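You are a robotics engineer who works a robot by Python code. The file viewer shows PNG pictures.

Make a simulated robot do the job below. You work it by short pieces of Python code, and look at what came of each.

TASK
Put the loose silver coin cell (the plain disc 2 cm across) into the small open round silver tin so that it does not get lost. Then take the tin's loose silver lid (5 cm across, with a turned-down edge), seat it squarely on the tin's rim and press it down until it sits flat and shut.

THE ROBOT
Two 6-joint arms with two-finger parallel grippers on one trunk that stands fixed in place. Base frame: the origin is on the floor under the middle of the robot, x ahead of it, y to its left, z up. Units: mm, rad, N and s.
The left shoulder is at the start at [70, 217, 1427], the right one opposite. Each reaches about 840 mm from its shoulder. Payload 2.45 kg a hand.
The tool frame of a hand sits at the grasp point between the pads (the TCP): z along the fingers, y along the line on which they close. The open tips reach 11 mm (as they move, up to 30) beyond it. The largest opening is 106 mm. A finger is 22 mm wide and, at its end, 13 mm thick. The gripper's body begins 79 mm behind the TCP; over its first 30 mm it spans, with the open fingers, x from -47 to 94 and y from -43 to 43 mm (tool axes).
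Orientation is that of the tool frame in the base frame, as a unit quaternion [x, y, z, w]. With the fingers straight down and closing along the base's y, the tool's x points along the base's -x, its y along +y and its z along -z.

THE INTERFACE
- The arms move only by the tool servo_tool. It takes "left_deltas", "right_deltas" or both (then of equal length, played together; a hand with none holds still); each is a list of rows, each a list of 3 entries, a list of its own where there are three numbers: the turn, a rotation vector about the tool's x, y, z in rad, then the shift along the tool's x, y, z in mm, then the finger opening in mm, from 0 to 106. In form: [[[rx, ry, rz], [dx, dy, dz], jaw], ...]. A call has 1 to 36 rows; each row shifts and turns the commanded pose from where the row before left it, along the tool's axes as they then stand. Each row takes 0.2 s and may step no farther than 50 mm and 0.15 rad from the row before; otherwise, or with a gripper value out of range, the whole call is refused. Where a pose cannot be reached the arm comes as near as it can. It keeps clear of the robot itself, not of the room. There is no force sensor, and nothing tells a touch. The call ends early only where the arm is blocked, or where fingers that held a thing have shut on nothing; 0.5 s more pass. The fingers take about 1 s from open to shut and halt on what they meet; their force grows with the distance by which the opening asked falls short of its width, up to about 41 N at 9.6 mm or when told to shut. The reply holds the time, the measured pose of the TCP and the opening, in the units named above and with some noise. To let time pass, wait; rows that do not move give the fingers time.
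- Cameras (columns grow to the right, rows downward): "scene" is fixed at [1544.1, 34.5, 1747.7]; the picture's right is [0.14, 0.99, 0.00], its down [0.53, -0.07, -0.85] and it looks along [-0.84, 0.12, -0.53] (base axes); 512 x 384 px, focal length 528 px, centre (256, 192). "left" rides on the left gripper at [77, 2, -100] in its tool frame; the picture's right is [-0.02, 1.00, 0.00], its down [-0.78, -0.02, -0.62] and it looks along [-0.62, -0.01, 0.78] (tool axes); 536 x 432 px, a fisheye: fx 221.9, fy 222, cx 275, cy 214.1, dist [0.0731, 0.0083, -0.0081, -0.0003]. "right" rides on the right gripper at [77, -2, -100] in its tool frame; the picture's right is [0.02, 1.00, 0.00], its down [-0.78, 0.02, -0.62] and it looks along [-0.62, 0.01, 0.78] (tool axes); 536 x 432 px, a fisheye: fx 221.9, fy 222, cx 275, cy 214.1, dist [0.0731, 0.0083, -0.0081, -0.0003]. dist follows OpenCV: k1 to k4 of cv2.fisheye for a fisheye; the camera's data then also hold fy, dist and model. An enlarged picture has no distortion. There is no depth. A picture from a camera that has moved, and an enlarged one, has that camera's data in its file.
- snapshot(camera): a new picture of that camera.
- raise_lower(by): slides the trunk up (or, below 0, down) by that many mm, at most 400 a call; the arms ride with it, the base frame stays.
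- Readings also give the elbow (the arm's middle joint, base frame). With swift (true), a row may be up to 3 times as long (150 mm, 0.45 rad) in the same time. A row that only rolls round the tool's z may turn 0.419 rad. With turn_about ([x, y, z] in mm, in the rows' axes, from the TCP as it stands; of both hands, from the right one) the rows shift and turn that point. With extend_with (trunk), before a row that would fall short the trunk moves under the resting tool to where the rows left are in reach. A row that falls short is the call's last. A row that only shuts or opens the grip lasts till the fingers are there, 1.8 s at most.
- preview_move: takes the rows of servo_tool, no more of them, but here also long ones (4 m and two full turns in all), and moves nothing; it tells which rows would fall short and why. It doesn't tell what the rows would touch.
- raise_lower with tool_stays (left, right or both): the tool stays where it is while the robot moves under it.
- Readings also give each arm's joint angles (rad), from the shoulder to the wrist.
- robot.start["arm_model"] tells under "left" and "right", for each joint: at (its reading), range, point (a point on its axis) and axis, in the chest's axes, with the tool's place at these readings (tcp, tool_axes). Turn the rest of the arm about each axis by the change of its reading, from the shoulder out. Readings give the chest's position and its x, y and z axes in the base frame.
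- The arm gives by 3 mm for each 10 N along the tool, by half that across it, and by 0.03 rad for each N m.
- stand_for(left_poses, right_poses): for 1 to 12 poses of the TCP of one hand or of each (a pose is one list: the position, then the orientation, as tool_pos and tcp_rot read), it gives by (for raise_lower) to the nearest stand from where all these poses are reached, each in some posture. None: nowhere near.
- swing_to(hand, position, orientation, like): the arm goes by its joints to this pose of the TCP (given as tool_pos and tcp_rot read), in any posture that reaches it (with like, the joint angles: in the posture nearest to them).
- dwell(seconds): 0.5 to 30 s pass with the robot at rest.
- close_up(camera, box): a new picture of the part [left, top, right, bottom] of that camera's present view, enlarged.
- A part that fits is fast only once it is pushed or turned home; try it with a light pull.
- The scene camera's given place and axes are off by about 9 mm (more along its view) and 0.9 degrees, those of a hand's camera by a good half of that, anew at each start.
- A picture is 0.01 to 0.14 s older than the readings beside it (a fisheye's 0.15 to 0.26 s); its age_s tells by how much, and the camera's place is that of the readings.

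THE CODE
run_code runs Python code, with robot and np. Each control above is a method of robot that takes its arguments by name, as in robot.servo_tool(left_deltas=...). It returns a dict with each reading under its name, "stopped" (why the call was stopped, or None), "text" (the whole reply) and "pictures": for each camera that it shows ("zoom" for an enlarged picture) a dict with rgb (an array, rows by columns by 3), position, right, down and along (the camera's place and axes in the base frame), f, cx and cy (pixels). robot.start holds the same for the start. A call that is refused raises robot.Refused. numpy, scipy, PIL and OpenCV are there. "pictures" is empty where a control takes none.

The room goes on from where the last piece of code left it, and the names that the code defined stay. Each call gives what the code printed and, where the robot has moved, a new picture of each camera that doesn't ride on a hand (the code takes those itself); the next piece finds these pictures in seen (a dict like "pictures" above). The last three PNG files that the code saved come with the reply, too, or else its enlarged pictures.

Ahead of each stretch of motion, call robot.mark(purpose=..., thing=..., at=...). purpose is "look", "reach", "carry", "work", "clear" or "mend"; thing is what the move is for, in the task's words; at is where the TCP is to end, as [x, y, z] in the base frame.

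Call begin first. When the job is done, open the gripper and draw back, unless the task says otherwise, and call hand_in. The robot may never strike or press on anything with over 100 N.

Request:
begin()

```text
The code runs in /workdir/runs/start0.
time_s: 0.0
left_tool_pos: [394.4, 458.2, 1072.2]
left_tcp_rot: [0.0, 1.0, -0.001, 0.0]
left_opening: 106.2
left_joint angles: [-0.346, 1.496, 0.0, 1.834, 1.405, -1.255, 0.278]
left_elbow: [92.3, 514.7, 1398.3]
right_tool_pos: [641.4, -215.6, 1025.5]
right_tcp_rot: [-0.001, 1.0, -0.002, -0.002]
right_opening: 106.1
right_joint angles: [0.855, 0.0, 0.0, 0.778, 0.0, -1.632, 0.0]
right_elbow: [314.7, -214.9, 1256.4]
trunk travel left (down, up): [-900.0, 40.0]
chest position: [4.2, 1.5, 1426.5]
chest axes: [[1.0, 0.0, -0.003], [0.0, 1.0, -0.0013], [0.003, 0.0013, 1.0]]
at 0 s; pictures: scene
```

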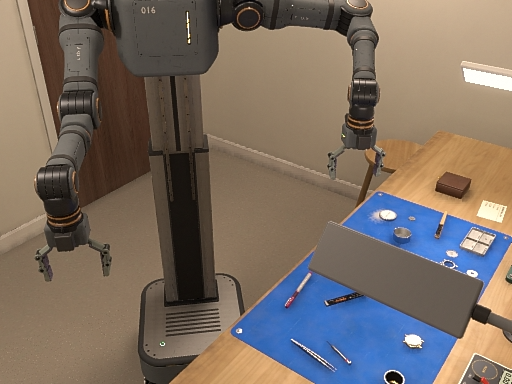

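```python
from PIL import Image
import json
def save(p,name): Image.fromarray(p['rgb']).save(name)
r=robot.close_up(camera='scene',box=[350,180,510,300]); z=r['pictures']['zoom']; save(z,'a.png')
print({k:v for k,v in z.items() if k!='rgb'}, z['rgb'].shape)
r=robot.snapshot(camera='left'); L0=r['pictures']['left']; save(L0,'b.png')
print({k:v for k,v in L0.items() if k!='rgb'})
r=robot.snapshot(camera='right'); save(r['pictures']['right'],'c.png')
print(r['text'])
print(robot.start['arm_model'])
```

```text
{'position': array([1544.1,   34.5, 1747.7]), 'right': array([0.1372, 0.9905, 0.    ]), 'down': array([ 0.5256, -0.0728, -0.8476]), 'along': array([-0.8396,  0.1163, -0.5306]), 'f': 1688.1, 'cx': -300.8, 'cy': 38.4, 'age_s': 0.023} (384, 512, 3)
{'position': array([ 319.4,  460.3, 1173.6]), 'right': array([ 0.0212,  0.9998, -0.002 ]), 'down': array([ 0.7853, -0.0155,  0.619 ]), 'along': array([ 0.6188, -0.0147, -0.7854]), 'f': 221.9, 'cx': 275.0, 'cy': 214.1, 'fy': 222.0, 'dist': array([ 0.0731,  0.0083, -0.0081, -0.0003]), 'model': 'fisheye', 'age_s': 0.2}
taken
{'left': {'at': [-0.34645, 1.49592, 0.0, 1.83504, 1.40482, -1.25507, 0.27768], 'range': [[-1.15192, 2.96706], [-0.40143, 2.56563], [0.0, 0.0], [0.03491, 2.51327], [-2.86234, 2.86234], [-2.00713, 0.95993], [-3.00197, 3.00197]], 'point': [[65.6, 145.8, 0.8], [65.6, 214.9, 0.9], [63.4, 303.9, -5.2], [86.0, 511.7, -29.6], [187.0, 513.3, -65.8], [387.7, 456.3, -133.1], [388.0, 456.4, -188.1]], 'axis': [[0.0, -1.0, -0.0013], [0.9416, 0.0004, -0.3366], [0.0, 0.0, 0.0], [-0.3357, -0.0735, -0.9391], [-0.9155, 0.2601, 0.3069], [-0.2741, -0.9617, -0.0027], [-0.0043, -0.0015, 1.0]], 'slides': [False, False, False, False, False, False, False], 'tcp': [388.7, 456.6, -350.1], 'tool_axes': [[-1.0, 0.0, -0.0043], [0.0, 1.0,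 0.0015], [0.0043, 0.0015, -1.0]]}, 'right': {'at': [0.85486, 0.00052, 0.0, 0.77859, 0.00052, -1.63136, -0.00035], 'range': [[-1.15192, 2.96706], [-0.40143, 2.56563], [0.0, 0.0], [0.03491, 2.51327], [-2.86234, 2.86234], [-2.00713, 0.95993], [-3.00197, 3.00197]], 'point': [[65.6, -149.5, 0.5], [65.6, -218.5, 0.4], [133.2, -218.5, -58.0], [310.1, -218.4, -171.9], [415.0, -218.5, -194.7], [633.8, -218.6, -180.3], [634.0, -218.5, -235.3]], 'axis': [[0.0, -1.0, -0.0013], [-0.6541, 0.001, -0.7564], [0.0, 0.0, 0.0], [-0.0004, -1.0, -0.0009], [0.9978, -0.0005, 0.0656], [-0.0004, -1.0, -0.0014], [0.0051, 0.0014, -1.0]], 'slides': [False, False, False, False, False, False, False], 'tcp': [634.9, -218.3, -397.3], 'tool_axes': [[-1.0, 0.0, -0.0051], [0.0, 1.0, 0.0014], [0.0051, 0.0014, -1.0]]}}
at 0 s; pictures: a.png, b.png, c.png
```

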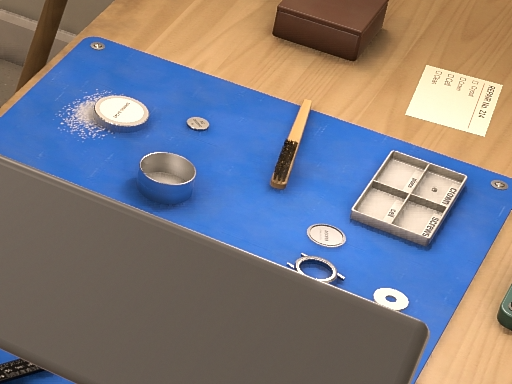

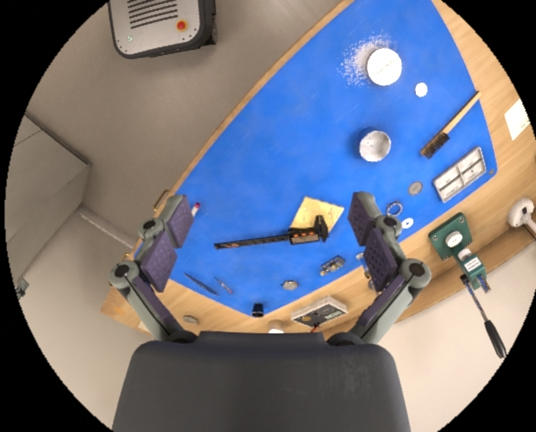

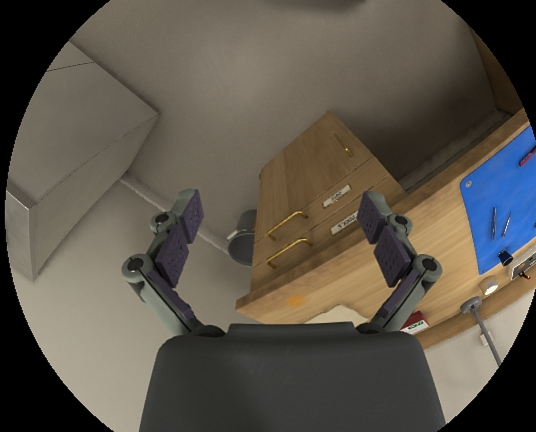

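```python
r=robot.close_up(camera='scene',box=[360,195,440,255]); S1=r['pictures']['zoom']; save(S1,'a.png')
print({k:v for k,v in S1.items() if k!='rgb'}, S1['rgb'].shape)
r=robot.close_up(camera='left',box=[335,30,455,175]); L1=r['pictures']['zoom']; save(L1,'b.png')
print({k:v for k,v in L1.items() if k!='rgb'}, L1['rgb'].shape)
r=robot.close_up(camera='left',box=[355,40,440,108]); L2=r['pictures']['zoom']; save(L2,'c.png')
print({k:v for k,v in L2.items() if k!='rgb'}, L2['rgb'].shape)
```

```text
{'position': array([1544.1,   34.5, 1747.7]), 'right': array([0.1372, 0.9905, 0.    ]), 'down': array([ 0.5256, -0.0728, -0.8476]), 'along': array([-0.8396,  0.1163, -0.5306]), 'f': 3376.1, 'cx': -665.6, 'cy': -19.2, 'age_s': 0.023} (384, 512, 3)
{'position': array([ 319.4,  460.3, 1173.6]), 'right': array([ 0.0212,  0.9998, -0.002 ]), 'down': array([ 0.7853, -0.0155,  0.619 ]), 'along': array([ 0.6188, -0.0147, -0.7854]), 'f': 473.6, 'cx': -101.9, 'cy': 621.5, 'age_s': 0.2} (536, 536, 3)
{'position': array([ 319.4,  460.3, 1173.6]), 'right': array([ 0.0212,  0.9998, -0.002 ]), 'down': array([ 0.7853, -0.0155,  0.619 ]), 'along': array([ 0.6188, -0.0147, -0.7854]), 'f': 778.1, 'cx': -309.9, 'cy': 919.1, 'age_s': 0.2} (536, 536, 3)
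at 0 s; pictures: a.png, b.png, c.png
```

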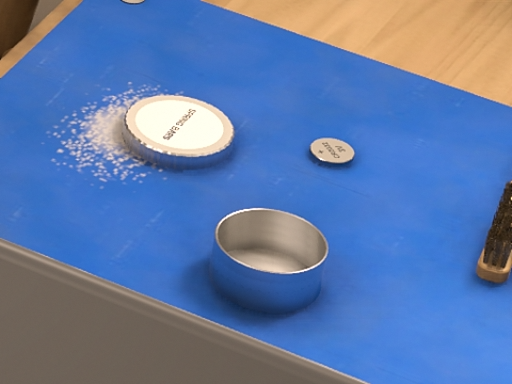

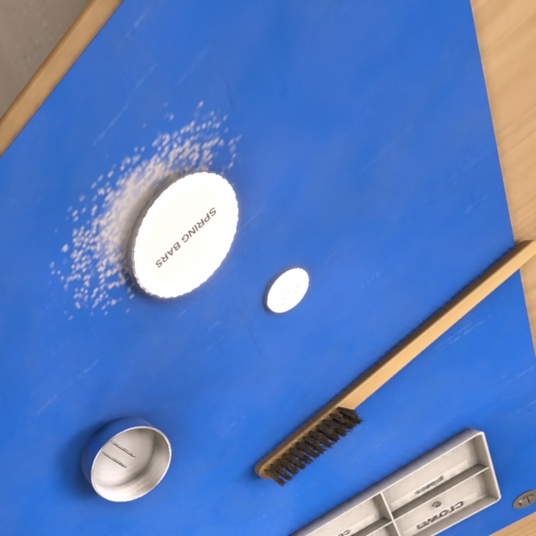

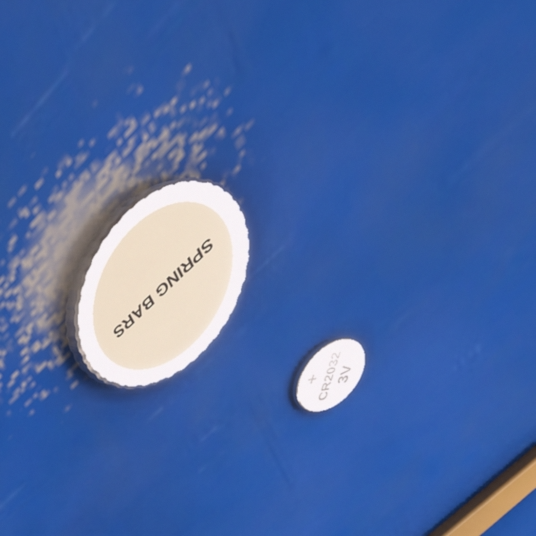

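```python
import cv2
from scipy.spatial.transform import Rotation as Rot
def ray(p,u,v):
    if p.get('model')=='fisheye':
        K=np.array([[p['f'],0,p['cx']],[0,p['fy'],p['cy']],[0,0,1.]])
        x,y=cv2.fisheye.undistortPoints(np.array([[[u,v]]],float),K,np.array(p['dist'],float))[0,0]
    else:
        x=(u-p['cx'])/p['f']; y=(v-p['cy'])/p['f']
    d=x*np.array(p['right'])+y*np.array(p['down'])+np.array(p['along'])
    return np.array(p['position'],float), d/np.linalg.norm(d)
def tri(*rs):
    A=np.zeros((3,3));b=np.zeros(3)
    for o,d in rs:
        M=np.eye(3)-np.outer(d,d);A+=M;b+=M@o
    X=np.linalg.solve(A,b)
    return X,[round(float(np.linalg.norm((np.eye(3)-np.outer(d,d))@(X-o))),1) for o,d in rs]
def onz(p,u,v,z):
    o,d=ray(p,u,v);return o+d*(z-o[2])/d[2]
def proj(p,X):
    X=np.atleast_2d(X)-np.array(p['position']);z=X@np.array(p['along'])
    return np.c_[p['cx']+p['f']*(X@np.array(p['right']))/z,p['cy']+p['f']*(X@np.array(p['down']))/z]
np.set_printoptions(precision=2,suppress=True)
print('coin',tri(ray(S1,332,150),ray(L2,331,375)))
print('lid',tri(ray(S1,180,125),ray(L2,161,284)))
print('tin',tri(ray(S1,271,241),ray(L1,131,463)))
for z in (850,860,870,880,890,900):
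    print(z,np.linalg.norm(onz(L2,355,340,z)-onz(L2,306,410,z)),np.linalg.norm(onz(L2,219,187,z)-onz(L2,106,380,z)),np.linalg.norm(onz(S1,125,121,z)-onz(S1,235,130,z)),np.linalg.norm(onz(S1,214,235,z)-onz(S1,329,247,z)))
```

```text
coin (array([341.73, 668.17, 857.89]), [3.5, 3.5])
lid (array([316.83, 603.6 , 860.  ]), [2.8, 2.8])
tin (array([428.69, 602.01, 875.35]), [2.7, 2.7])
850 20.721249075377848 51.648407803741314 50.56038403899461 50.010408782934604
860 20.080913813468744 50.052350702266004 49.997162650568825 49.45331388727976
870 19.440578551559675 48.456293600790666 49.433941262142646 48.89621899162481
880 18.800243289650567 46.860236499315306 48.870719873716816 48.33912409597
890 18.1599080277415 45.26417939784006 48.307498485290786 47.782029200315336
900 17.519572765832486 43.66812229636471 47.74427709686489 47.22493430466042
at 0 s; pictures: none, as the robot has not moved
```

```python
S0=robot.start['pictures']['scene']
print(onz(S0,208,147,0),onz(S0,355,198,0))
r=robot.close_up(camera='scene',box=[352,20,512,140]); save(r['pictures']['zoom'],'a.png')
r=robot.close_up(camera='scene',box=[310,115,410,190]); SG0=r['pictures']['zoom']; save(SG0,'b.png')
r=robot.close_up(camera='scene',box=[20,205,130,290]); SGR=r['pictures']['zoom']; save(SGR,'c.png')
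print(proj(SG0,robot.start['left_tool_pos']),proj(SGR,robot.start['right_tool_pos']))
```

```text
[-1876.31   157.98     0.  ] [-1069.4   1009.43     0.  ]
[[238.77 271.11]] [[277.4  275.37]]
at 0 s; pictures: a.png, b.png, c.png
```

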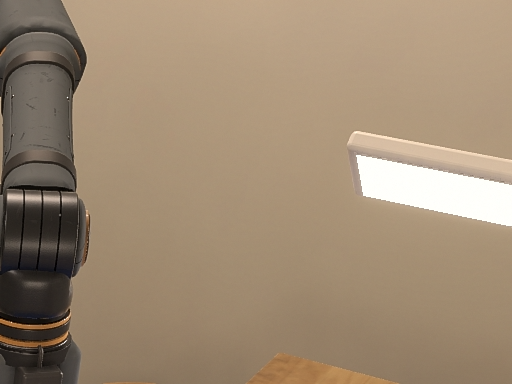

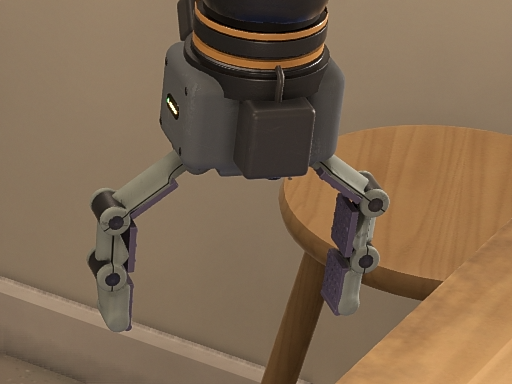

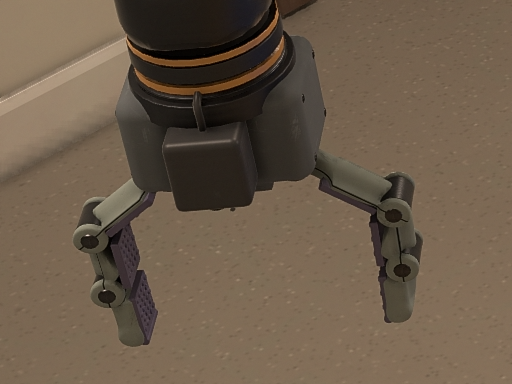

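```python
r=robot.close_up(camera='left',box=[476,180,536,260]); LZ=r['pictures']['zoom']; save(LZ,'a.png')
print(onz(L0,520,213,855))
R0=robot.snapshot(camera='right')['pictures']['right']
print(onz(R0,470,305,855))
for uv in [(461,63),(465,81),(511,70),(511,90)]:
    print(uv,[onz(S0,*uv,z) for z in (1150,1200,1250,1300,1350)])
for uv in [(329,222),(310,270),(483,281),(462,337)]:
    print(uv,[onz(S0,*uv,z) for z in (1150,1200,1250,1300,1350)])
print('desk corner',onz(S0,440,131,855),onz(S0,170,383,855))
im=Image.fromarray(L0['rgb']).resize((1072,864),Image.LANCZOS); im.save('b.png')
im=Image.fromarray(S0['rgb']).resize((1024,768),Image.LANCZOS); im.save('c.png')
```

```text
[ 579.63 1116.83  855.  ]
[1190.4   515.25  855.  ]
(461, 63) [array([-147.06,  994.01, 1150.  ]), array([  -5.59,  913.74, 1200.  ]), array([ 135.88,  833.48, 1250.  ]), array([ 277.36,  753.21, 1300.  ]), array([ 418.83,  672.94, 1350.  ])]
(465, 81) [array([  24.  ,  923.75, 1150.  ]), array([ 151.16,  849.36, 1200.  ]), array([ 278.32,  774.97, 1250.  ]), array([ 405.49,  700.58, 1300.  ]), array([ 532.65,  626.19, 1350.  ])]
(511, 70) [array([ -54.51, 1127.75, 1150.  ]), array([  79.22, 1036.3 , 1200.  ]), array([ 212.95,  944.84, 1250.  ]), array([ 346.68,  853.39, 1300.  ]), array([ 480.41,  761.93, 1350.  ])]
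(511, 90) [array([ 118.06, 1027.45, 1150.  ]), array([ 237.36,  944.38, 1200.  ]), array([ 356.65,  861.32, 1250.  ]), array([ 475.95,  778.25, 1300.  ]), array([ 595.24,  695.19, 1350.  ])]
(329, 222) [array([ 727.57,  291.87, 1150.  ]), array([ 795.87,  270.34, 1200.  ]), array([ 864.18,  248.81, 1250.  ]), array([ 932.48,  227.28, 1300.  ]), array([1000.79,  205.75, 1350.  ])]
(310, 270) [array([ 862.66,  223.06, 1150.  ]), array([ 919.66,  207.29, 1200.  ]), array([ 976.67,  191.51, 1250.  ]), array([1033.67,  175.74, 1300.  ]), array([1090.68,  159.97, 1350.  ])]
(483, 281) [array([ 930.19,  505.01, 1150.  ]), array([ 981.54,  465.65, 1200.  ]), array([1032.9 ,  426.29, 1250.  ]), array([1084.26,  386.93, 1300.  ]), array([1135.61,  347.57, 1350.  ])]
(462, 337) [array([1041.93,  412.65, 1150.  ]), array([1083.94,  381.01, 1200.  ]), array([1125.95,  349.38, 1250.  ]), array([1167.96,  317.75, 1300.  ]), array([1209.97,  286.11, 1350.  ])]
desk corner [-215.21 1004.87  855.  ] [828.18 -41.76 855.  ]
at 0 s; pictures: a.png, b.png, c.png
```

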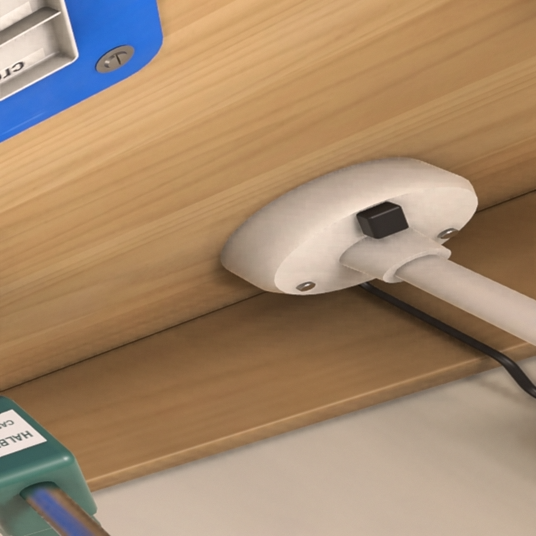

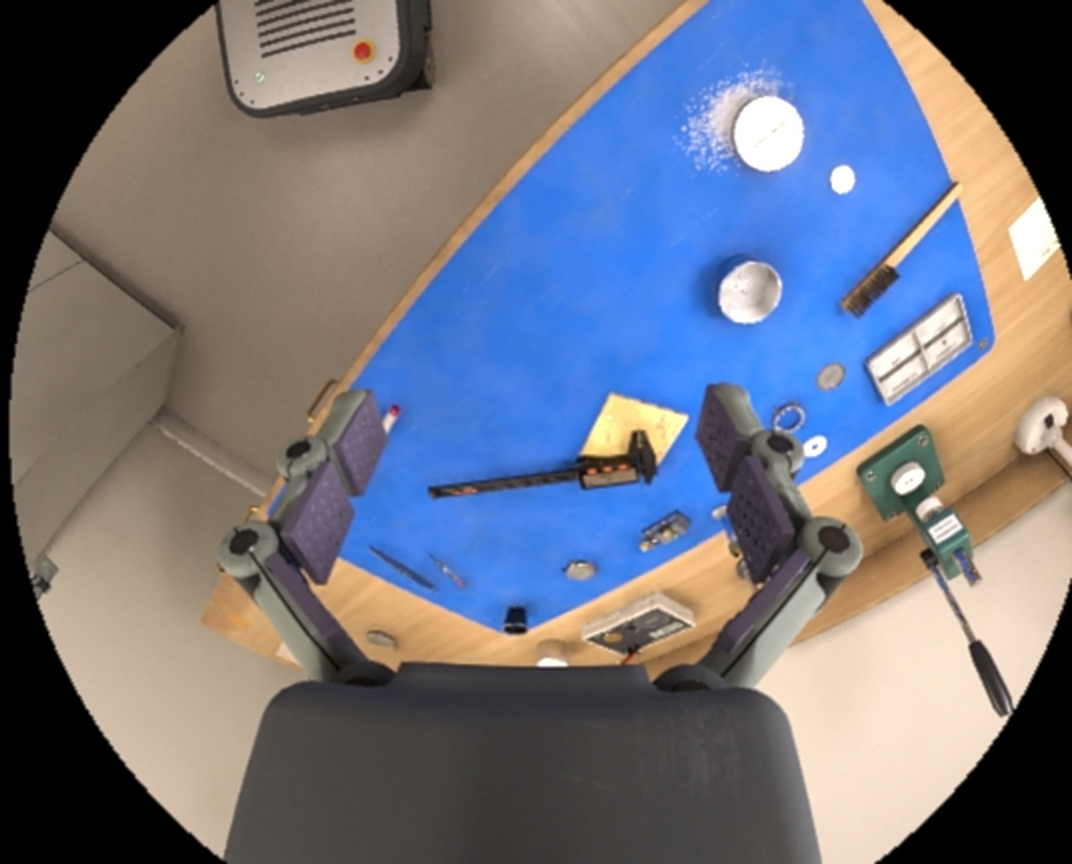

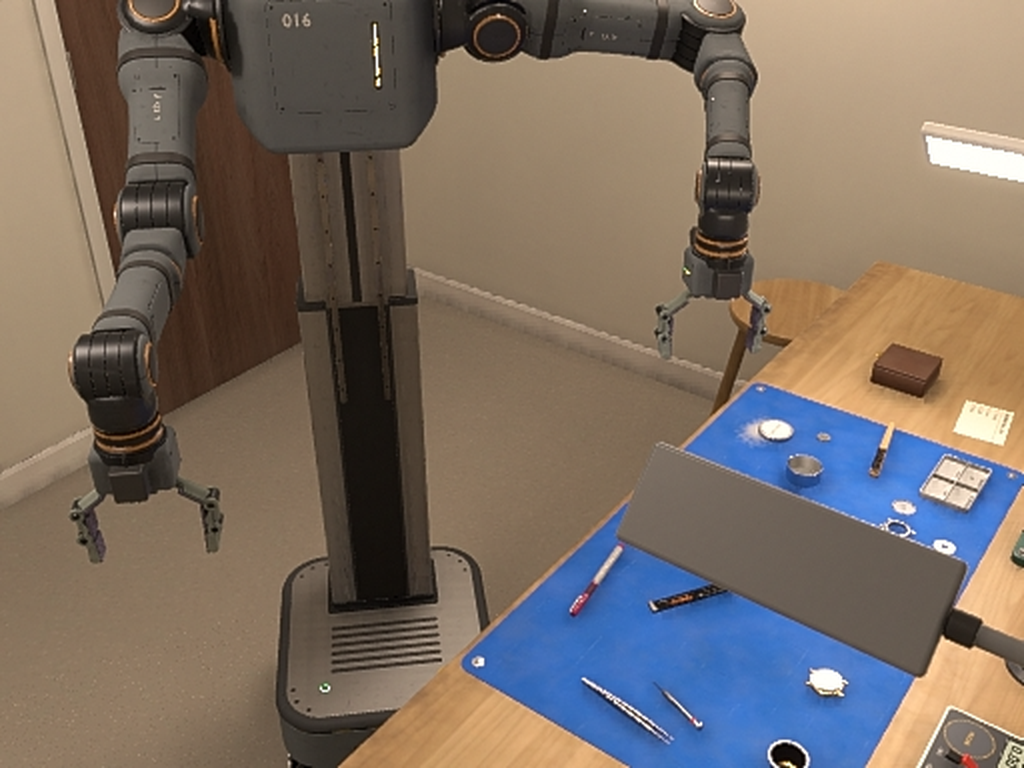

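```python
def fproj(p,X):
    X=np.atleast_2d(X)-np.array(p['position'])
    c=np.c_[X@np.array(p['right']),X@np.array(p['down']),X@np.array(p['along'])]
    rr=np.hypot(c[:,0],c[:,1]);th=np.arctan2(rr,c[:,2]);k=p['dist']
    td=th*(1+k[0]*th**2+k[1]*th**4+k[2]*th**6+k[3]*th**8)
    return np.c_[p['cx']+p['f']*td*c[:,0]/rr,p['cy']+p['fy']*td*c[:,1]/rr]
def zoomL(full,X,h=42):
    u,v=fproj(full,X)[0]
    u=int(np.clip(u,h,536-h));v=int(np.clip(v,h,432-h))
    return robot.close_up(camera='left',box=[u-h,v-h,u+h,v+h])['pictures']['zoom']
def zoomS(X,h=40):
    u,v=proj(S0,X)[0];u=int(u);v=int(v)
    return robot.close_up(camera='scene',box=[u-h,v-h*3//4,u+h,v+h*3//4])['pictures']['zoom']
coin=np.array([341.7,668.2,858]);lid=np.array([316.8,603.6,862]);tin=np.array([428.7,602,875])
cur=dict(robot.start)
def pose(r): return np.array(r['left_tool_pos'],float),Rot.from_quat(r['left_tcp_rot'])
views=[]
def capture(r,things):
    full=robot.snapshot(camera='left')['pictures']['left']
    P,R=pose(r)
    v=dict(P=P,R=R,full=full,open=r['left_opening'])
    for k,(X,h) in things.items(): v[k]=zoomL(full,X,h)
    views.append(v);return v
P,R=pose(cur)
v=capture(cur,dict(coin=(coin,30),lid=(lid,42),tin=(tin,30),fl=(P+R.apply([0,-58,-5]),42),fr=(P+R.apply([0,58,-5]),42)))
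save(v['fl'],'a.png');save(v['fr'],'b.png');save(v['tin'],'c.png')
for k in ('fl','fr'):
    s=-1 if k=='fl' else 1
    print(k,proj(v[k],[P+R.apply([11,53*s,11]),P+R.apply([-11,53*s,11])]))
# full mosaic for calibration
v['tiles']=[robot.close_up(camera='left',box=[u,w,u+90,w+90])['pictures']['zoom'] for u in (190,270,350,430) for w in (0,80,160,240)]
print(robot.start.keys())
```

```text
fl [[360.67 101.06]
 [411.11 259.19]]
fr [[176.41 101.19]
 [133.6  262.83]]
dict_keys(['stopped', 'text', 'time_s', 'left_tool_pos', 'left_tcp_rot', 'left_opening', 'left_joint angles', 'left_elbow', 'right_tool_pos', 'right_tcp_rot', 'right_opening', 'right_joint angles', 'right_elbow', 'trunk travel left (down, up)', 'chest position', 'chest axes', 'pictures', 'arm_model'])
at 0 s; pictures: a.png, b.png, c.png
```

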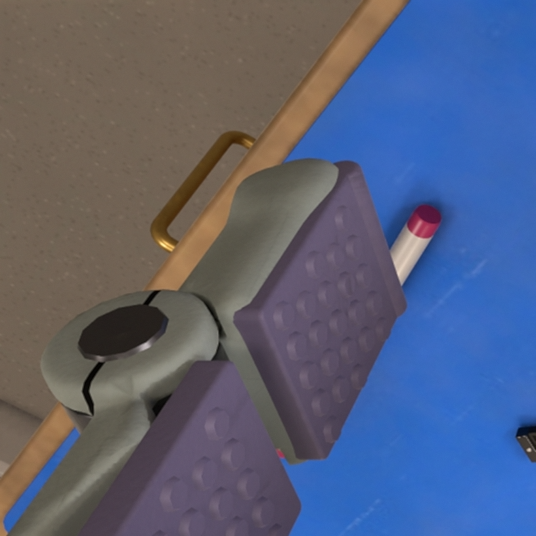

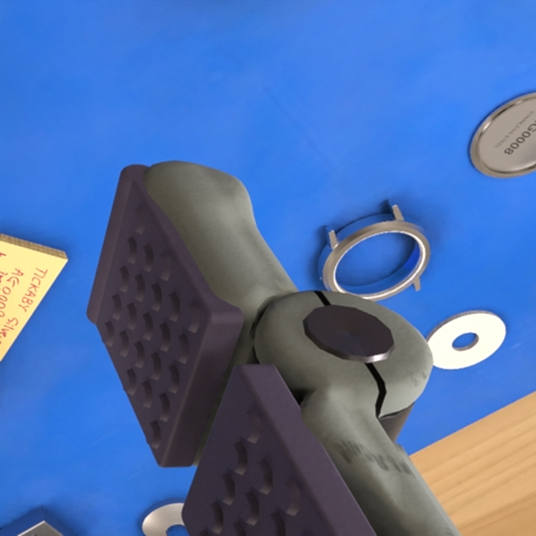

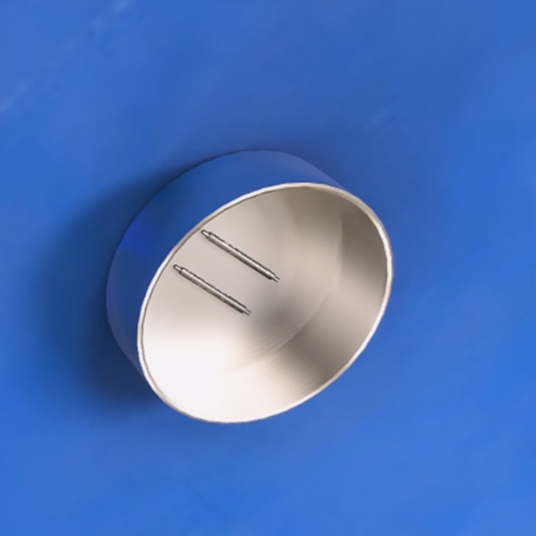

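```python
def toolray(v,k,u,w):
    o,d=ray(v[k],u,w);Ri=v['R'].inv();return Ri.apply(o-v['P']),Ri.apply(d)
def pair(v,ka,a,kb,b,gap):
    o,d1=toolray(v,ka,*a);o,d2=toolray(v,kb,*b)
    n1=d1/np.hypot(d1[0],d1[2]);n2=d2/np.hypot(d2[0],d2[2])
    t=gap/(n2[1]-n1[1]);return o+n1*t,o+n2*t
for a,b in [((357,163),(122,168)),((407,310),(88,317)),((243,320),(212,322)),((325,457),(160,465))]:
    print(pair(v,'fl',a,'fr',b,106.2))
def Rdown(yaw): return Rot.from_euler('z',yaw,degrees=True)*Rot.from_quat([0,1,0,0])
def rows_path(P0,R0,pts):
    rows=[]
    for P1,R1,j in pts:
        rows.append([[float(x) for x in (R0.inv()*R1).as_rotvec()],[float(x) for x in R0.inv().apply(np.array(P1)-P0)],float(j)])
        P0,R0=np.array(P1,float),R1
    return rows
for yaw in (0,-25,30):
    rows=rows_path(P,R,[([345,650,980],Rdown(yaw),40),([342,668,883],Rdown(yaw),40),([429,602,920],Rdown(yaw),40),([317,604,880],Rdown(yaw),70),([429,602,890],Rdown(yaw),40)])
    print(robot.preview_move(left_deltas=rows)['text'])
```

```text
(array([  1.75, -56.64,  12.88]), array([ 1.45, 49.56, 12.69]))
(array([-20.49, -56.44,  12.72]), array([-20.68,  49.76,  12.55]))
(array([  3.49, -57.16, -17.02]), array([  3.37,  49.04, -17.12]))
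(array([-17.98, -56.53, -14.78]), array([-18.25,  49.67, -15.07]))
left hand would fall short: row 1 (row 1: the arm can't take that pose from this posture; short by 209.0 mm and 0.0 rad; another posture of the arm reaches the last pose; with extend_with the robot looks for a place from which the rows are in reach)
left hand would fall short: row 1 (row 1: the arm can't take that pose from this posture; short by 209.0 mm and 0.419 rad; another posture of the arm reaches the last pose; with extend_with the robot looks for a place from which the rows are in reach)
left hand would fall short: row 1 (row 1: the arm can't take that pose from this posture; short by 209.0 mm and 0.506 rad; another posture of the arm reaches the last pose; with extend_with the robot looks for a place from which the rows are in reach)
at 0 s; pictures: scene
```

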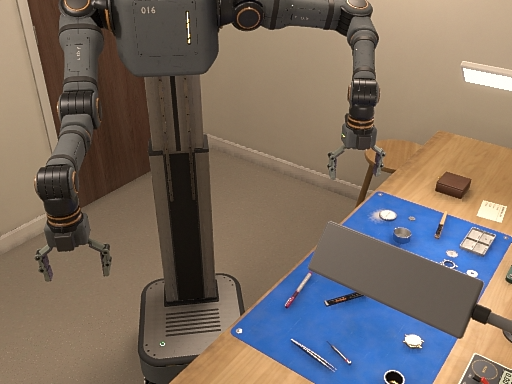

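```python
from scipy.optimize import least_squares
AM=robot.start['arm_model']['left']
q0=np.array(AM['at']);rng_=np.array(AM['range']);pts_=np.array(AM['point']);ax_=np.array(AM['axis'])
CH=np.array(robot.start['chest position']);CA=np.array(robot.start['chest axes']).T
def fk(q,dz=0,allp=False):
    Rm=np.eye(3);t=np.zeros(3);ps=[]
    for i in range(7):
        ps.append(Rm@pts_[i]+t)
        if i==2: continue
        Ri=Rot.from_rotvec(ax_[i]/np.linalg.norm(ax_[i])*(q[i]-q0[i])).as_matrix()
        t=t+Rm@(pts_[i]-Ri@pts_[i]);Rm=Rm@Ri
    p=Rm@np.array(AM['tcp'])+t;Rt=Rm@np.array(AM['tool_axes']).T
    c=CH+[0,0,dz]
    if allp: return np.array([CA@x+c for x in ps+[p]])
    return CA@p+c,Rot.from_matrix(CA@Rt)
idx=[0,1,3,4,5,6]
def ik(P,R,qi,dz=0):
    def f(x):
        q=np.zeros(7);q[idx]=x;p,r=fk(q,dz);return np.r_[p-P,200*(r.inv()*R).as_rotvec()]
    s=least_squares(f,np.clip(np.array(qi)[idx],rng_[idx,0]+1e-4,rng_[idx,1]-1e-4),bounds=(rng_[idx,0],rng_[idx,1]),max_nfev=60)
    q=np.zeros(7);q[idx]=s.x;return q,np.linalg.norm(s.fun)
def allik(P,R,dz=0,n=25):
    rs=np.random.RandomState(0);out=[]
    for i in range(n):
        q,e=ik(np.array(P,float),R,rs.uniform(rng_[:,0],rng_[:,1]),dz)
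        if e<0.5 and not any(np.abs(q-o).max()<0.03 for o in out): out.append(q)
    return out
print(fk(q0)[0])
print('start',allik(P,R))
for dz in (0,-100,-200,-300):
    for nm,X in (('coin',[342,668,883]),('tin',[429,602,920]),('lid',[317,604,880])):
        print(dz,nm,[(q,fk(q,dz,True)[3]) for q in allik(X,R,dz,12)])
qd=[0,1,0,0]
print(robot.stand_for(left_poses=[[342,668,883]+qd,[429,602,920]+qd,[317,604,880]+qd,[345,650,980]+qd])['text'])
```

```text
[ 391.85  457.64 1074.64]
start [array([-0.27,  1.38,  0.  ,  1.82,  1.32, -1.36,  0.25]), array([-0.54,  1.76,  0.  ,  1.82,  1.61, -1.  ,  0.29])]
0 coin [(array([ 0.42,  0.83,  0.  ,  0.35,  0.85, -1.13, -0.88]), array([ 178.92,  436.85, 1256.83]))]
0 tin [(array([ 0.4 ,  0.76,  0.  ,  0.71,  0.72, -1.32, -0.57]), array([ 181.06,  421.24, 1239.57]))]
0 lid [(array([-0.15,  0.93,  0.  ,  1.05,  1.07, -1.13, -0.46]), array([  71.89,  455.31, 1247.04]))]
-100 coin [(array([-0.04,  1.13,  0.  ,  0.99,  1.22, -1.29, -0.55]), array([  93.72,  485.23, 1198.09]))]
-100 tin [(array([ 0.24,  0.96,  0.  ,  1.09,  0.92, -1.53, -0.39]), array([ 139.95,  459.89, 1168.09]))]
-100 lid []
-200 coin []
-200 tin [(array([ 0.23,  1.15,  0.  ,  1.27,  1.11, -1.68, -0.28]), array([ 126.61,  488.5 , 1116.6 ]))]
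-200 lid []
-300 coin []
-300 tin [(array([ 0.41,  1.24,  0.  ,  1.31,  1.15, -1.88, -0.26]), array([ 135.29,  497.8 , 1049.71])), (array([-0.35,  1.9 ,  0.  ,  1.31,  1.98, -1.31, -0.25]), array([ 130.85,  497.81, 1207.68]))]
-300 lid []
by: None
at 0 s; pictures: scene
```

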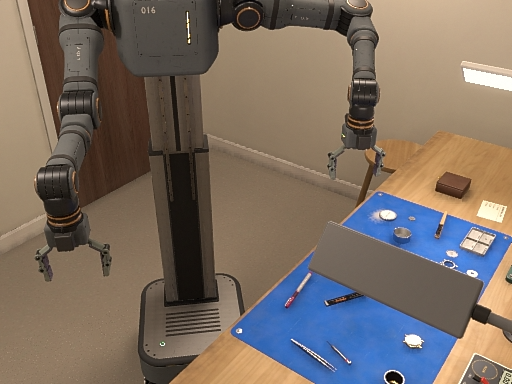

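```python
qc=allik([342,668,883],R,0,12)[0]
def zrange(x,y,Rr,dz=0):
    ok=[];q=np.array([0.3,0.8,0,0.8,0.8,-1.2,-0.5])
    for z in range(840,1120,10):
        q1,e=ik(np.array([x,y,z],float),Rr,q,dz)
        if e<0.5: ok.append(z);q=q1
    return (min(ok),max(ok)) if ok else None
for dz in (0,-30):
  for xy in [(394,458),(400,500),(400,550),(390,600),(370,640),(342,668),(429,602),(317,604),(370,600)]:
    print(dz,xy,zrange(*xy,R,dz))
rows=rows_path(P,R,[([400,480,1045],R,40),([390,590,985],R,40),([350,660,950],R,40),([342,668,883],R,40),([342,668,930],R,40),([429,602,930],R,40),([429,602,905],R,40),([317,604,925],R,70),([317,604,878],R,70),([317,604,925],R,70),([429,602,925],R,40),([429,602,885],R,40)])
print(robot.preview_move(left_deltas=rows)['text'])
```

```text
0 (394, 458) (840, 1080)
0 (400, 500) (840, 1080)
0 (400, 550) (840, 1090)
0 (390, 600) (840, 1090)
0 (370, 640) (870, 1080)
0 (342, 668) (880, 1050)
0 (429, 602) (880, 1110)
0 (317, 604) (840, 970)
0 (370, 600) (840, 1040)
-30 (394, 458) (840, 1050)
-30 (400, 500) (840, 1050)
-30 (400, 550) (840, 1060)
-30 (390, 600) (840, 1060)
-30 (370, 640) (840, 1050)
-30 (342, 668) (850, 1020)
-30 (429, 602) (850, 1110)
-30 (317, 604) (840, 940)
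-30 (370, 600) (840, 1010)
every row is in reach
at 0 s; pictures: scene
```

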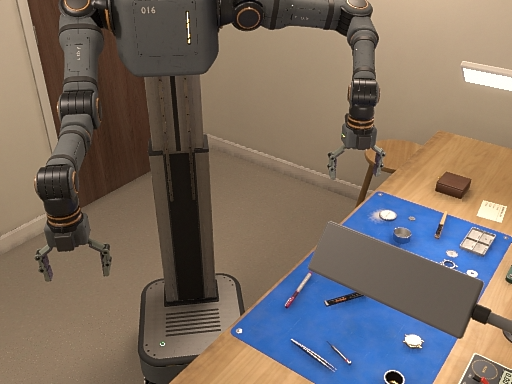

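```python
from scipy.spatial.transform import Slerp
from math import comb
def bez(C,s):
    C=np.array(C,float);n=len(C)-1
    return sum(comb(n,i)*s**i*(1-s)**(n-i)*C[i] for i in range(n+1))
def plan(r,ctrl,R1,j0,j1,n,jspan=(0,1),P0=None,R0=None):
    Pm,Rm=pose(r)
    if P0 is None: P0=Pm
    if R0 is None: R0=Rm
    C=[P0]+list(ctrl);ss=np.linspace(0,1,300);Q=np.array([bez(C,s) for s in ss])
    L=np.r_[0,np.cumsum(np.linalg.norm(np.diff(Q,axis=0),axis=1))];L/=L[-1]
    sl=Slerp([0,1],Rot.concatenate([R0,R1]));out=[]
    for i in range(1,n+1):
        t=i/n;e=t*t*(3-2*t)
        jj=np.clip((t-jspan[0])/(jspan[1]-jspan[0]),0,1)
        out.append((bez(C,np.interp(e,L,ss)),sl(e),j0+(j1-j0)*jj))
    return rows_path(P0,R0,out)
def brief(r): print(r['stopped'],r['time_s'],r['left_tool_pos'],r['left_tcp_rot'],r['left_opening'],r['left_joint angles'],r['chest position'])
RW=Rdown(-25)
robot.mark(purpose='reach',thing='coin cell',at=[340,664,955])
cur=robot.raise_lower(by=-30);brief(cur)
rows=plan(cur,[[402,520,1010],[355,645,1000],[340,664,955]],RW,106,34,12,(0,0.8))
t=robot.preview_move(left_deltas=rows)['text'];print(t)
if 'every row' in t:
    cur=robot.servo_tool(left_deltas=rows);brief(cur)
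    P,R=pose(cur)
    v=capture(cur,dict(coin=(coin,42),lid=(lid,60),tin=(tin,42),f=(P+R.apply([-9,-3,15]),55)))
    v['tiles']=[robot.close_up(camera='left',box=[u,w,u+130,w+130])['pictures']['zoom'] for u in (60,170,280,390) for w in (0,110,220)]
    save(v['full'],'a.png');save(v['f'],'b.png');save(v['coin'],'c.png')
```

```text
None 1.1 [394.3, 458.8, 1043.8] [0.0, 1.0, -0.001, -0.001] 106.2 [-0.346, 1.497, 0.0, 1.834, 1.407, -1.257, 0.276] [3.8, 1.3, 1397.2]
every row is in reach
None 4.8 [337.6, 663.8, 956.8] [0.214, 0.977, 0.002, -0.001] 33.6 [-0.182, 1.206, 0.0, 1.084, 1.325, -1.236, -0.911] [4.8, 2.5, 1396.3]
at 5 s; pictures: scene, a.png, b.png, c.png
```

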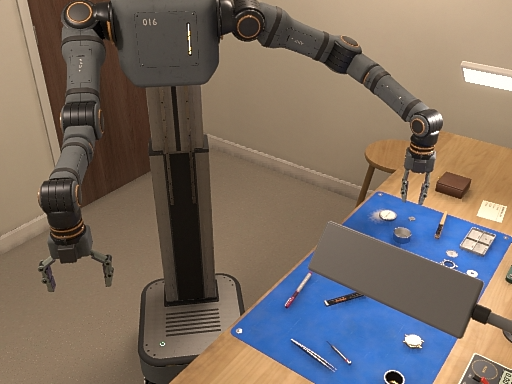

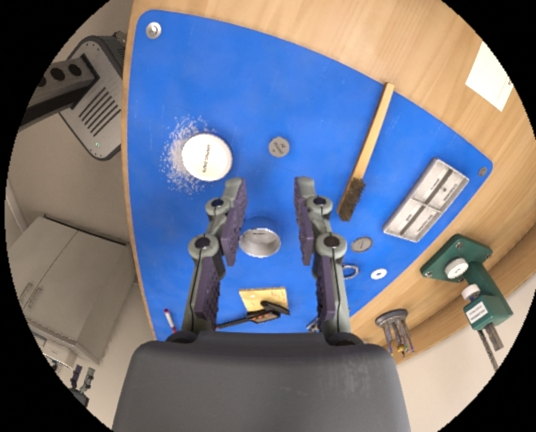

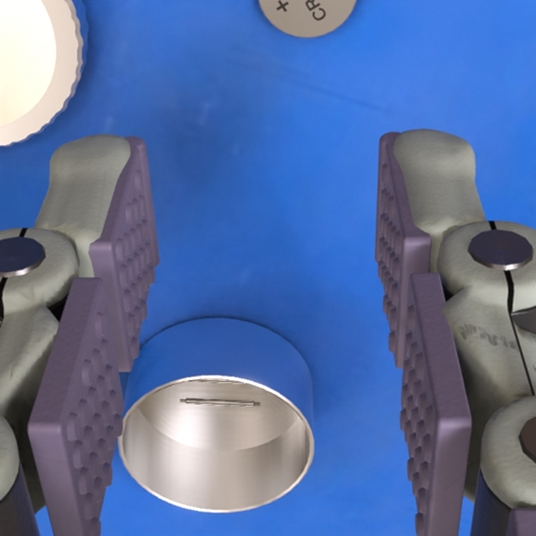

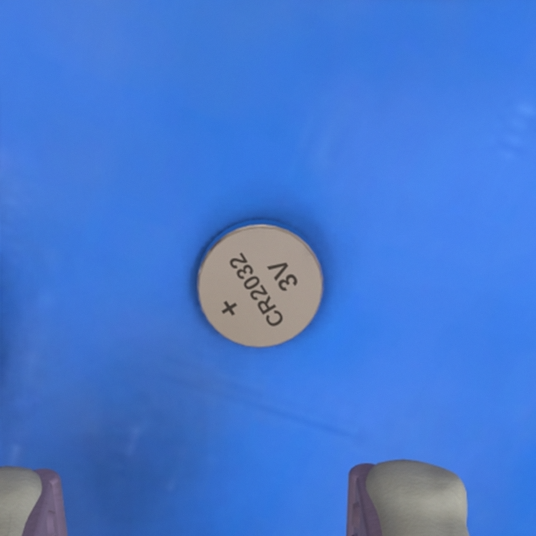

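```python
X0,Y0,RES=180,430,0.25
def ortho(tiles,z=855,size=(1800,1900)):
    xs=X0+RES*np.arange(size[0]);ys=Y0+RES*np.arange(size[1])
    G=np.stack(np.meshgrid(xs,ys,indexing='ij'),-1).reshape(-1,2);G=np.c_[G,np.full(len(G),z)]
    out=np.zeros((size[0],size[1],3),np.uint8);best=np.zeros(size)
    for t in tiles:
        uv=proj(t,G).reshape(size[0],size[1],2).astype(np.float32);h,w=t['rgb'].shape[:2]
        m=np.minimum(np.minimum(uv[...,0],w-1-uv[...,0]),np.minimum(uv[...,1],h-1-uv[...,1]))
        m=np.where(m>2,t['f']+m*0.01,0)
        im=cv2.remap(t['rgb'],uv[...,0],uv[...,1],cv2.INTER_LINEAR)
        m=np.where(im.max(-1)>6,m,0)
        k=m>best;out[k]=im[k];best[k]=m[k]
    return out
O=[ortho(w['tiles']+[w['lid'],w['coin']]) for w in views]
Image.fromarray(np.hstack(O)).resize((1900,900)).save('a.png')
sift=cv2.SIFT_create(contrastThreshold=0.015)
def matches(Oa,Ob,z=855):
    ka,da=sift.detectAndCompute(Oa[...,0],None);kb,db=sift.detectAndCompute(Ob[...,0],None)
    ms=cv2.BFMatcher().knnMatch(da,db,k=2);A=[];B=[]
    for m,n in ms:
        if m.distance<0.75*n.distance:
            a=np.array(ka[m.queryIdx].pt);b=np.array(kb[m.trainIdx].pt)
            if np.linalg.norm(a-b)<80:
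                A.append([X0+RES*a[1],Y0+RES*a[0],z]);B.append([X0+RES*b[1],Y0+RES*b[0],z])
    return np.array(A),np.array(B)
A,B=matches(*O);print(len(A));
for a,b in list(zip(A,B))[::max(1,len(A)//40)]: print(a[:2],(b-a)[:2])
save(v['lid'],'b.png')
save(zoomS([342,650,890],45),'c.png')
for a,b in [((145,140),(379,136)),((159,262),(376,258)),((112,245),(405,240)),((131,370),(397,366))]:
    print(pair(v,'f',a,'f',b,33.6))
print(v['R'].inv().apply(v['f']['position']-v['P']),views[0]['R'].inv().apply(views[0]['fl']['position']-views[0]['P']))
```

```text
573
[452.14 443.44] [-2.55 -2.96]
[331.42 546.42] [ 0.85 -3.07]
[309.31 551.2 ] [-1.52 -5.55]
[329.07 553.49] [-1.58 -5.45]
[313.16 555.14] [-1.52 -5.54]
[327.09 556.95] [-1.58 -5.5 ]
[324.13 557.85] [-1.54 -5.53]
[310.45 559.04] [-1.38 -5.58]
[328.88 560.68] [-1.59 -5.52]
[274.64 561.63] [-1.43 -5.29]
[298.3  563.32] [-1.49 -5.63]
[347.   564.96] [-1.56 -5.45]
[330.56 566.2 ] [-1.51 -5.53]
[339.8  568.26] [-1.55 -5.5 ]
[301.66 569.03] [-1.38 -5.67]
[322.13 570.16] [-1.54 -5.6 ]
[288.37 571.85] [-1.46 -5.78]
[284.49 574.35] [-1.45 -5.79]
[345.77 576.53] [-1.56 -5.47]
[298.53 579.81] [-1.02 -5.89]
[288.53 584.89] [-1.49 -5.85]
[286.57 588.16] [-1.44 -5.86]
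[290.17 592.47] [-1.43 -5.88]
[287.68 596.75] [-1.43 -5.95]
[327.36 599.18] [  0.52 -13.35]
[324.94 601.59] [  0.46 -13.34]
[280.45 603.87] [-1.39 -5.92]
[323.09 605.27] [  0.47 -13.28]
[282.39 607.93] [-1.42 -5.95]
[316.66 610.63] [  0.3 -13.4]
[278.74 612.5 ] [-1.66 -6.01]
[278.92 615.04] [-1.4  -6.04]
[310.7  619.19] [  0.38 -13.24]
[289.26 625.52] [-1.34 -5.94]
[516.59 715.53] [-0.82 -4.88]
[496.44 784.19] [-0.15 -5.52]
[520.14 807.15] [ 0.45 -5.  ]
[508.6  819.89] [ 0.29 -5.12]
[452.51 830.14] [-0.13 -5.26]
[483.21 843.98] [ 0.4  -4.93]
[479.15 855.29] [ 0.01 -4.57]
(array([  2.76, -20.71,  31.4 ]), array([ 2.68, 12.89, 31.36]))
(array([-17.85, -20.6 ,  30.04]), array([-17.84,  13.  ,  30.04]))
(array([  8.12, -20.29,  -2.7 ]), array([ 8.08, 13.31, -2.72]))
(array([-11.22, -20.35,  -2.53]), array([-11.27,  13.25,  -2.57]))
[  76.01    1.28 -100.98] [  75.     1.9 -101.4]
at 5 s; pictures: a.png, b.png, c.png
```

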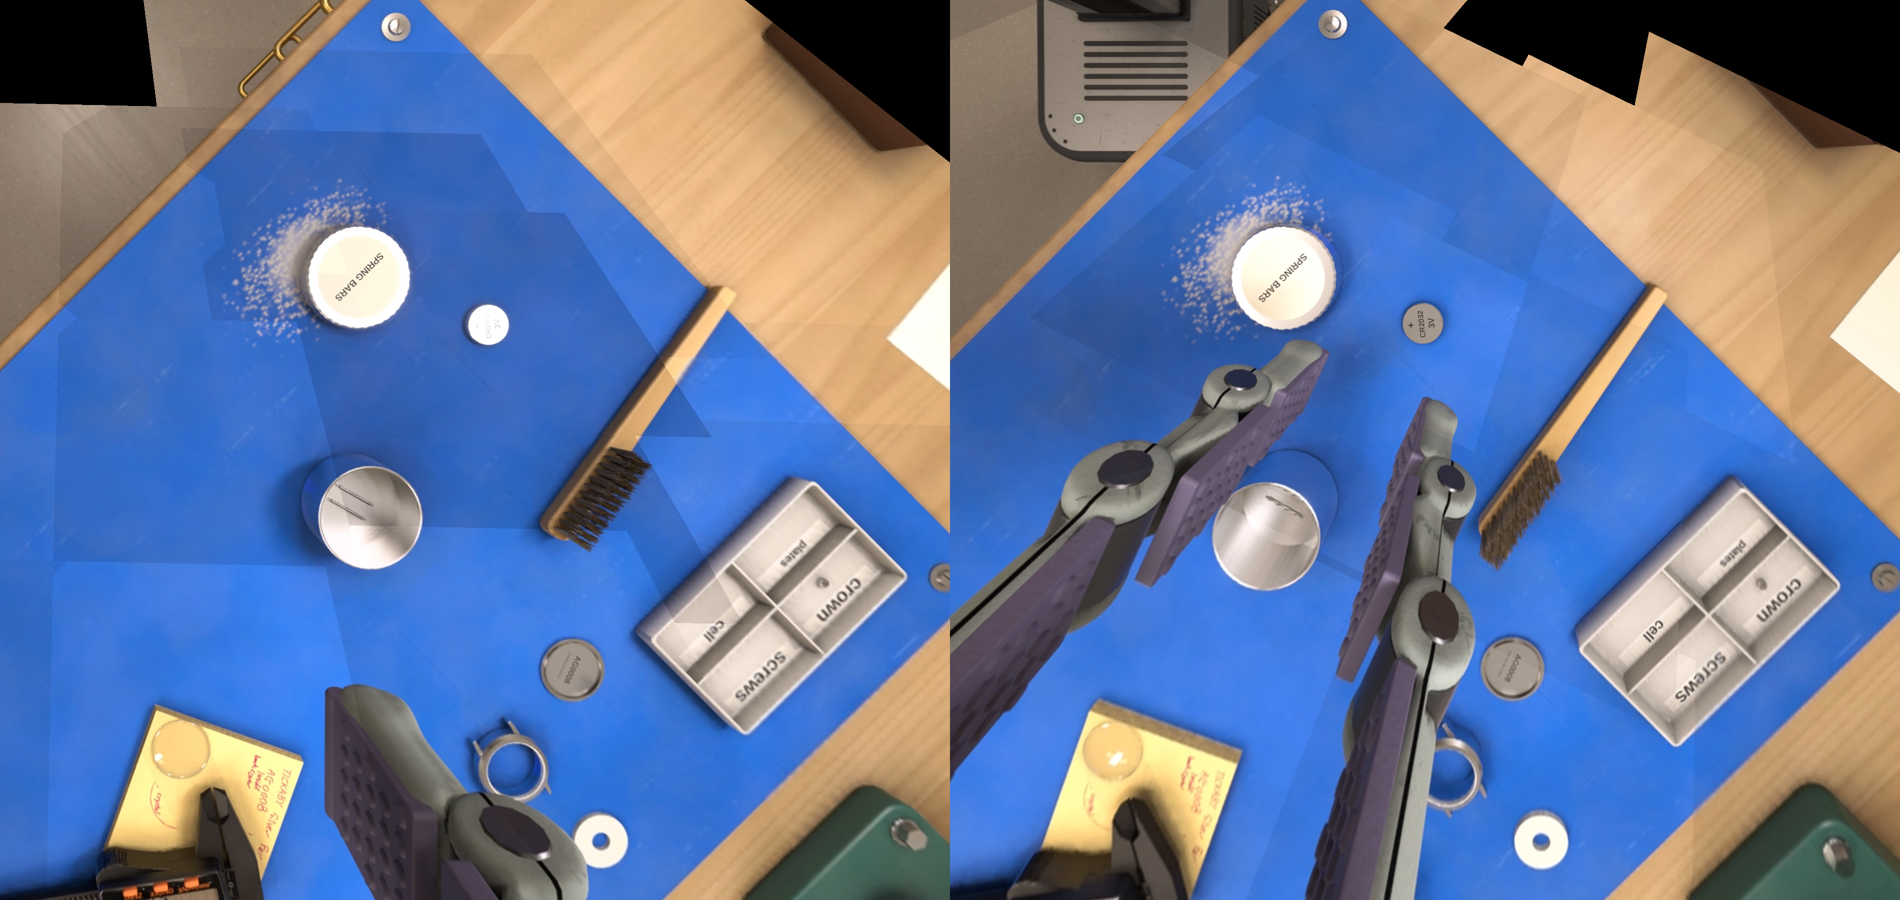

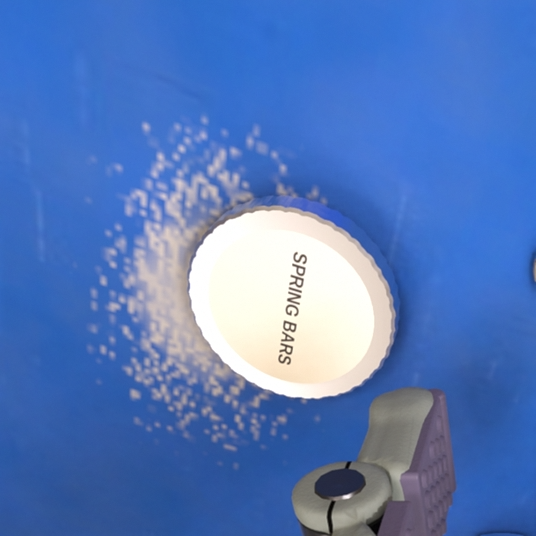

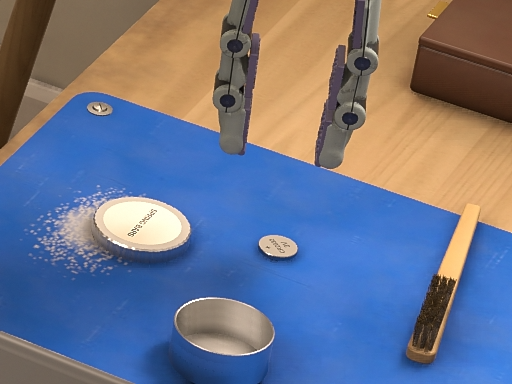

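```python
def camRM(p): 
    M=np.array([p['right'],p['down'],p['along']],float).T
    return Rot.from_matrix(M).as_matrix()
def camdirs(p,X):
    d=(X-np.array(p['position']))@camRM(p);return d/np.linalg.norm(d,axis=1)[:,None]
def matpairs(i,j,Oi,Oj,zo=855):
    A,B=matches(Oi,Oj,zo)
    pw=(np.hypot(A[:,0]-310,A[:,1]-590)<55)&(np.hypot(A[:,0]-318,A[:,1]-607)>32)
    col=cv2.blur(Oi,(9,9))[((A[:,0]-X0)/RES).astype(int),((A[:,1]-Y0)/RES).astype(int)].astype(int)
    blue=(col[:,2]>col[:,0]+70)
    k=pw|blue;A=A[k];B=B[k]
    H,m=cv2.findHomography(A[:,:2],B[:,:2],cv2.RANSAC,0.25);m=m[:,0]>0
    print('pair',i,j,m.sum(),A[m].min(0),A[m].max(0))
    return i,j,camdirs(views[i]['full'],A[m]),camdirs(views[j]['full'],B[m])
sift=cv2.SIFT_create(contrastThreshold=0.004)
PAIRS=[matpairs(0,1,O[0],O[1])]
def cd(p,u,w):
    d=np.array([(u-p['cx'])/p['f'],(w-p['cy'])/p['f'],1]);return d/np.linalg.norm(d)
v0=views[0]
PADS=[(cd(v0['fl'],357,163),[11,-53.1,11]),(cd(v0['fl'],407,310),[-11,-53.1,11]),(cd(v0['fr'],122,168),[11,53.1,11]),(cd(v0['fr'],88,317),[-11,53.1,11])]
def campose(x,i):
    p=views[i]['full'];M=camRM(p);e=x[7+6*i:13+6*i] if len(x)>=13+6*i else np.zeros(6)
    return np.array(p['position'])+M@x[3:6]+e[3:],Rot.from_rotvec(e[:3]).as_matrix()@M@Rot.from_rotvec(x[:3]).as_matrix()
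def mount(x):
    o=np.mean([w['R'].inv().apply(w['full']['position']-w['P']) for w in views],0)
    M=Rot.concatenate([w['R'].inv()*Rot.from_matrix(camRM(w['full'])) for w in views]).mean().as_matrix()
    return o+M@x[3:6],M@Rot.from_rotvec(x[:3]).as_matrix()
def solve(usepads=True):
    n=len(views)
    def f(x):
        r=[x[:3]/0.01,x[3:6]/5]
        for i in range(n): r+=[x[7+6*i:10+6*i]/0.002,x[10+6*i:13+6*i]/0.5]
        for i,j,da,db in PAIRS:
            Q=[]
            for k,d in ((i,da),(j,db)):
                o,M=campose(x,k);D=d@M.T;Q.append(o+D*((x[6]-o[2])/D[:,2])[:,None])
            r.append(((Q[0]-Q[1])[:,:2]/0.2).ravel())
        if usepads:
            o,M=mount(x)
            for d,X in PADS: r.append(np.cross(M@d,np.array(X)-o)/1.0)
        return np.concatenate(r)
    x=np.zeros(7+6*n);x[6]=855
    s=least_squares(f,x,x_scale='jac');sd=np.sqrt(np.diag(np.linalg.inv(s.jac.T@s.jac)))
    print('rot mrad',s.x[:3]*1e3,sd[:3]*1e3,'t',s.x[3:6],sd[3:6],'z',s.x[6],sd[6],'cost',s.cost,len(s.fun),'mount',mount(s.x)[0])
    for i in range(n): print('  ',s.x[7+6*i:10+6*i]*1e3,s.x[10+6*i:13+6*i])
    return s.x
solve(False);CAL=solve(True)
def fixed(i,k):
    p=dict(views[i][k]);o,M=campose(CAL,i);p.update(position=o,right=M[:,0],down=M[:,1],along=M[:,2]);return p
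def overlay(p,circles,name=None,sc=2):
    im=cv2.resize(p['rgb'],None,fx=sc,fy=sc,interpolation=cv2.INTER_CUBIC)
    a=np.linspace(0,2*np.pi,60,endpoint=False)
    for c,r in circles:
        for u in proj(p,np.array(c)+r*np.c_[np.cos(a),np.sin(a),0*a]): cv2.circle(im,(int(u[0]*sc+.5),int(u[1]*sc+.5)),1,(255,0,0),-1)
    if name: Image.fromarray(im).save(name)
    return im
Image.fromarray(np.hstack([views[0]['coin']['rgb'],views[0]['lid']['rgb'],views[1]['tin']['rgb']])).save('a.png')
```

```text
pair 0 1 419 [267.23 542.15 855.  ] [601.96 855.11 855.  ]
rot mrad [-8.28  5.88 -7.45] [1.46 4.4  5.42] t [ 1.69 -5.64 -4.31] [3.75 4.   4.44] z 858.491767854644 5.20157441058524 cost 37.101289470330066 856 mount [  82.56    3.44 -101.08]
   [ 0.6  -1.41  0.12] [-0.07 -0.15 -0.43]
   [-0.1   1.23  0.26] [0.07 0.15 0.43]
rot mrad [-8.19  3.62 -4.48] [1.45 2.61 2.84] t [ 2.93 -7.18 -6.78] [0.72 0.54 1.33] z 858.7810989528606 1.2343556542998908 cost 37.64568488576706 868 mount [  85.27    4.73 -102.07]
   [ 0.6  -1.47  0.08] [-0.06 -0.08 -0.29]
   [-0.17  1.21  0.22] [0.06 0.08 0.29]
at 5 s; pictures: a.png
```

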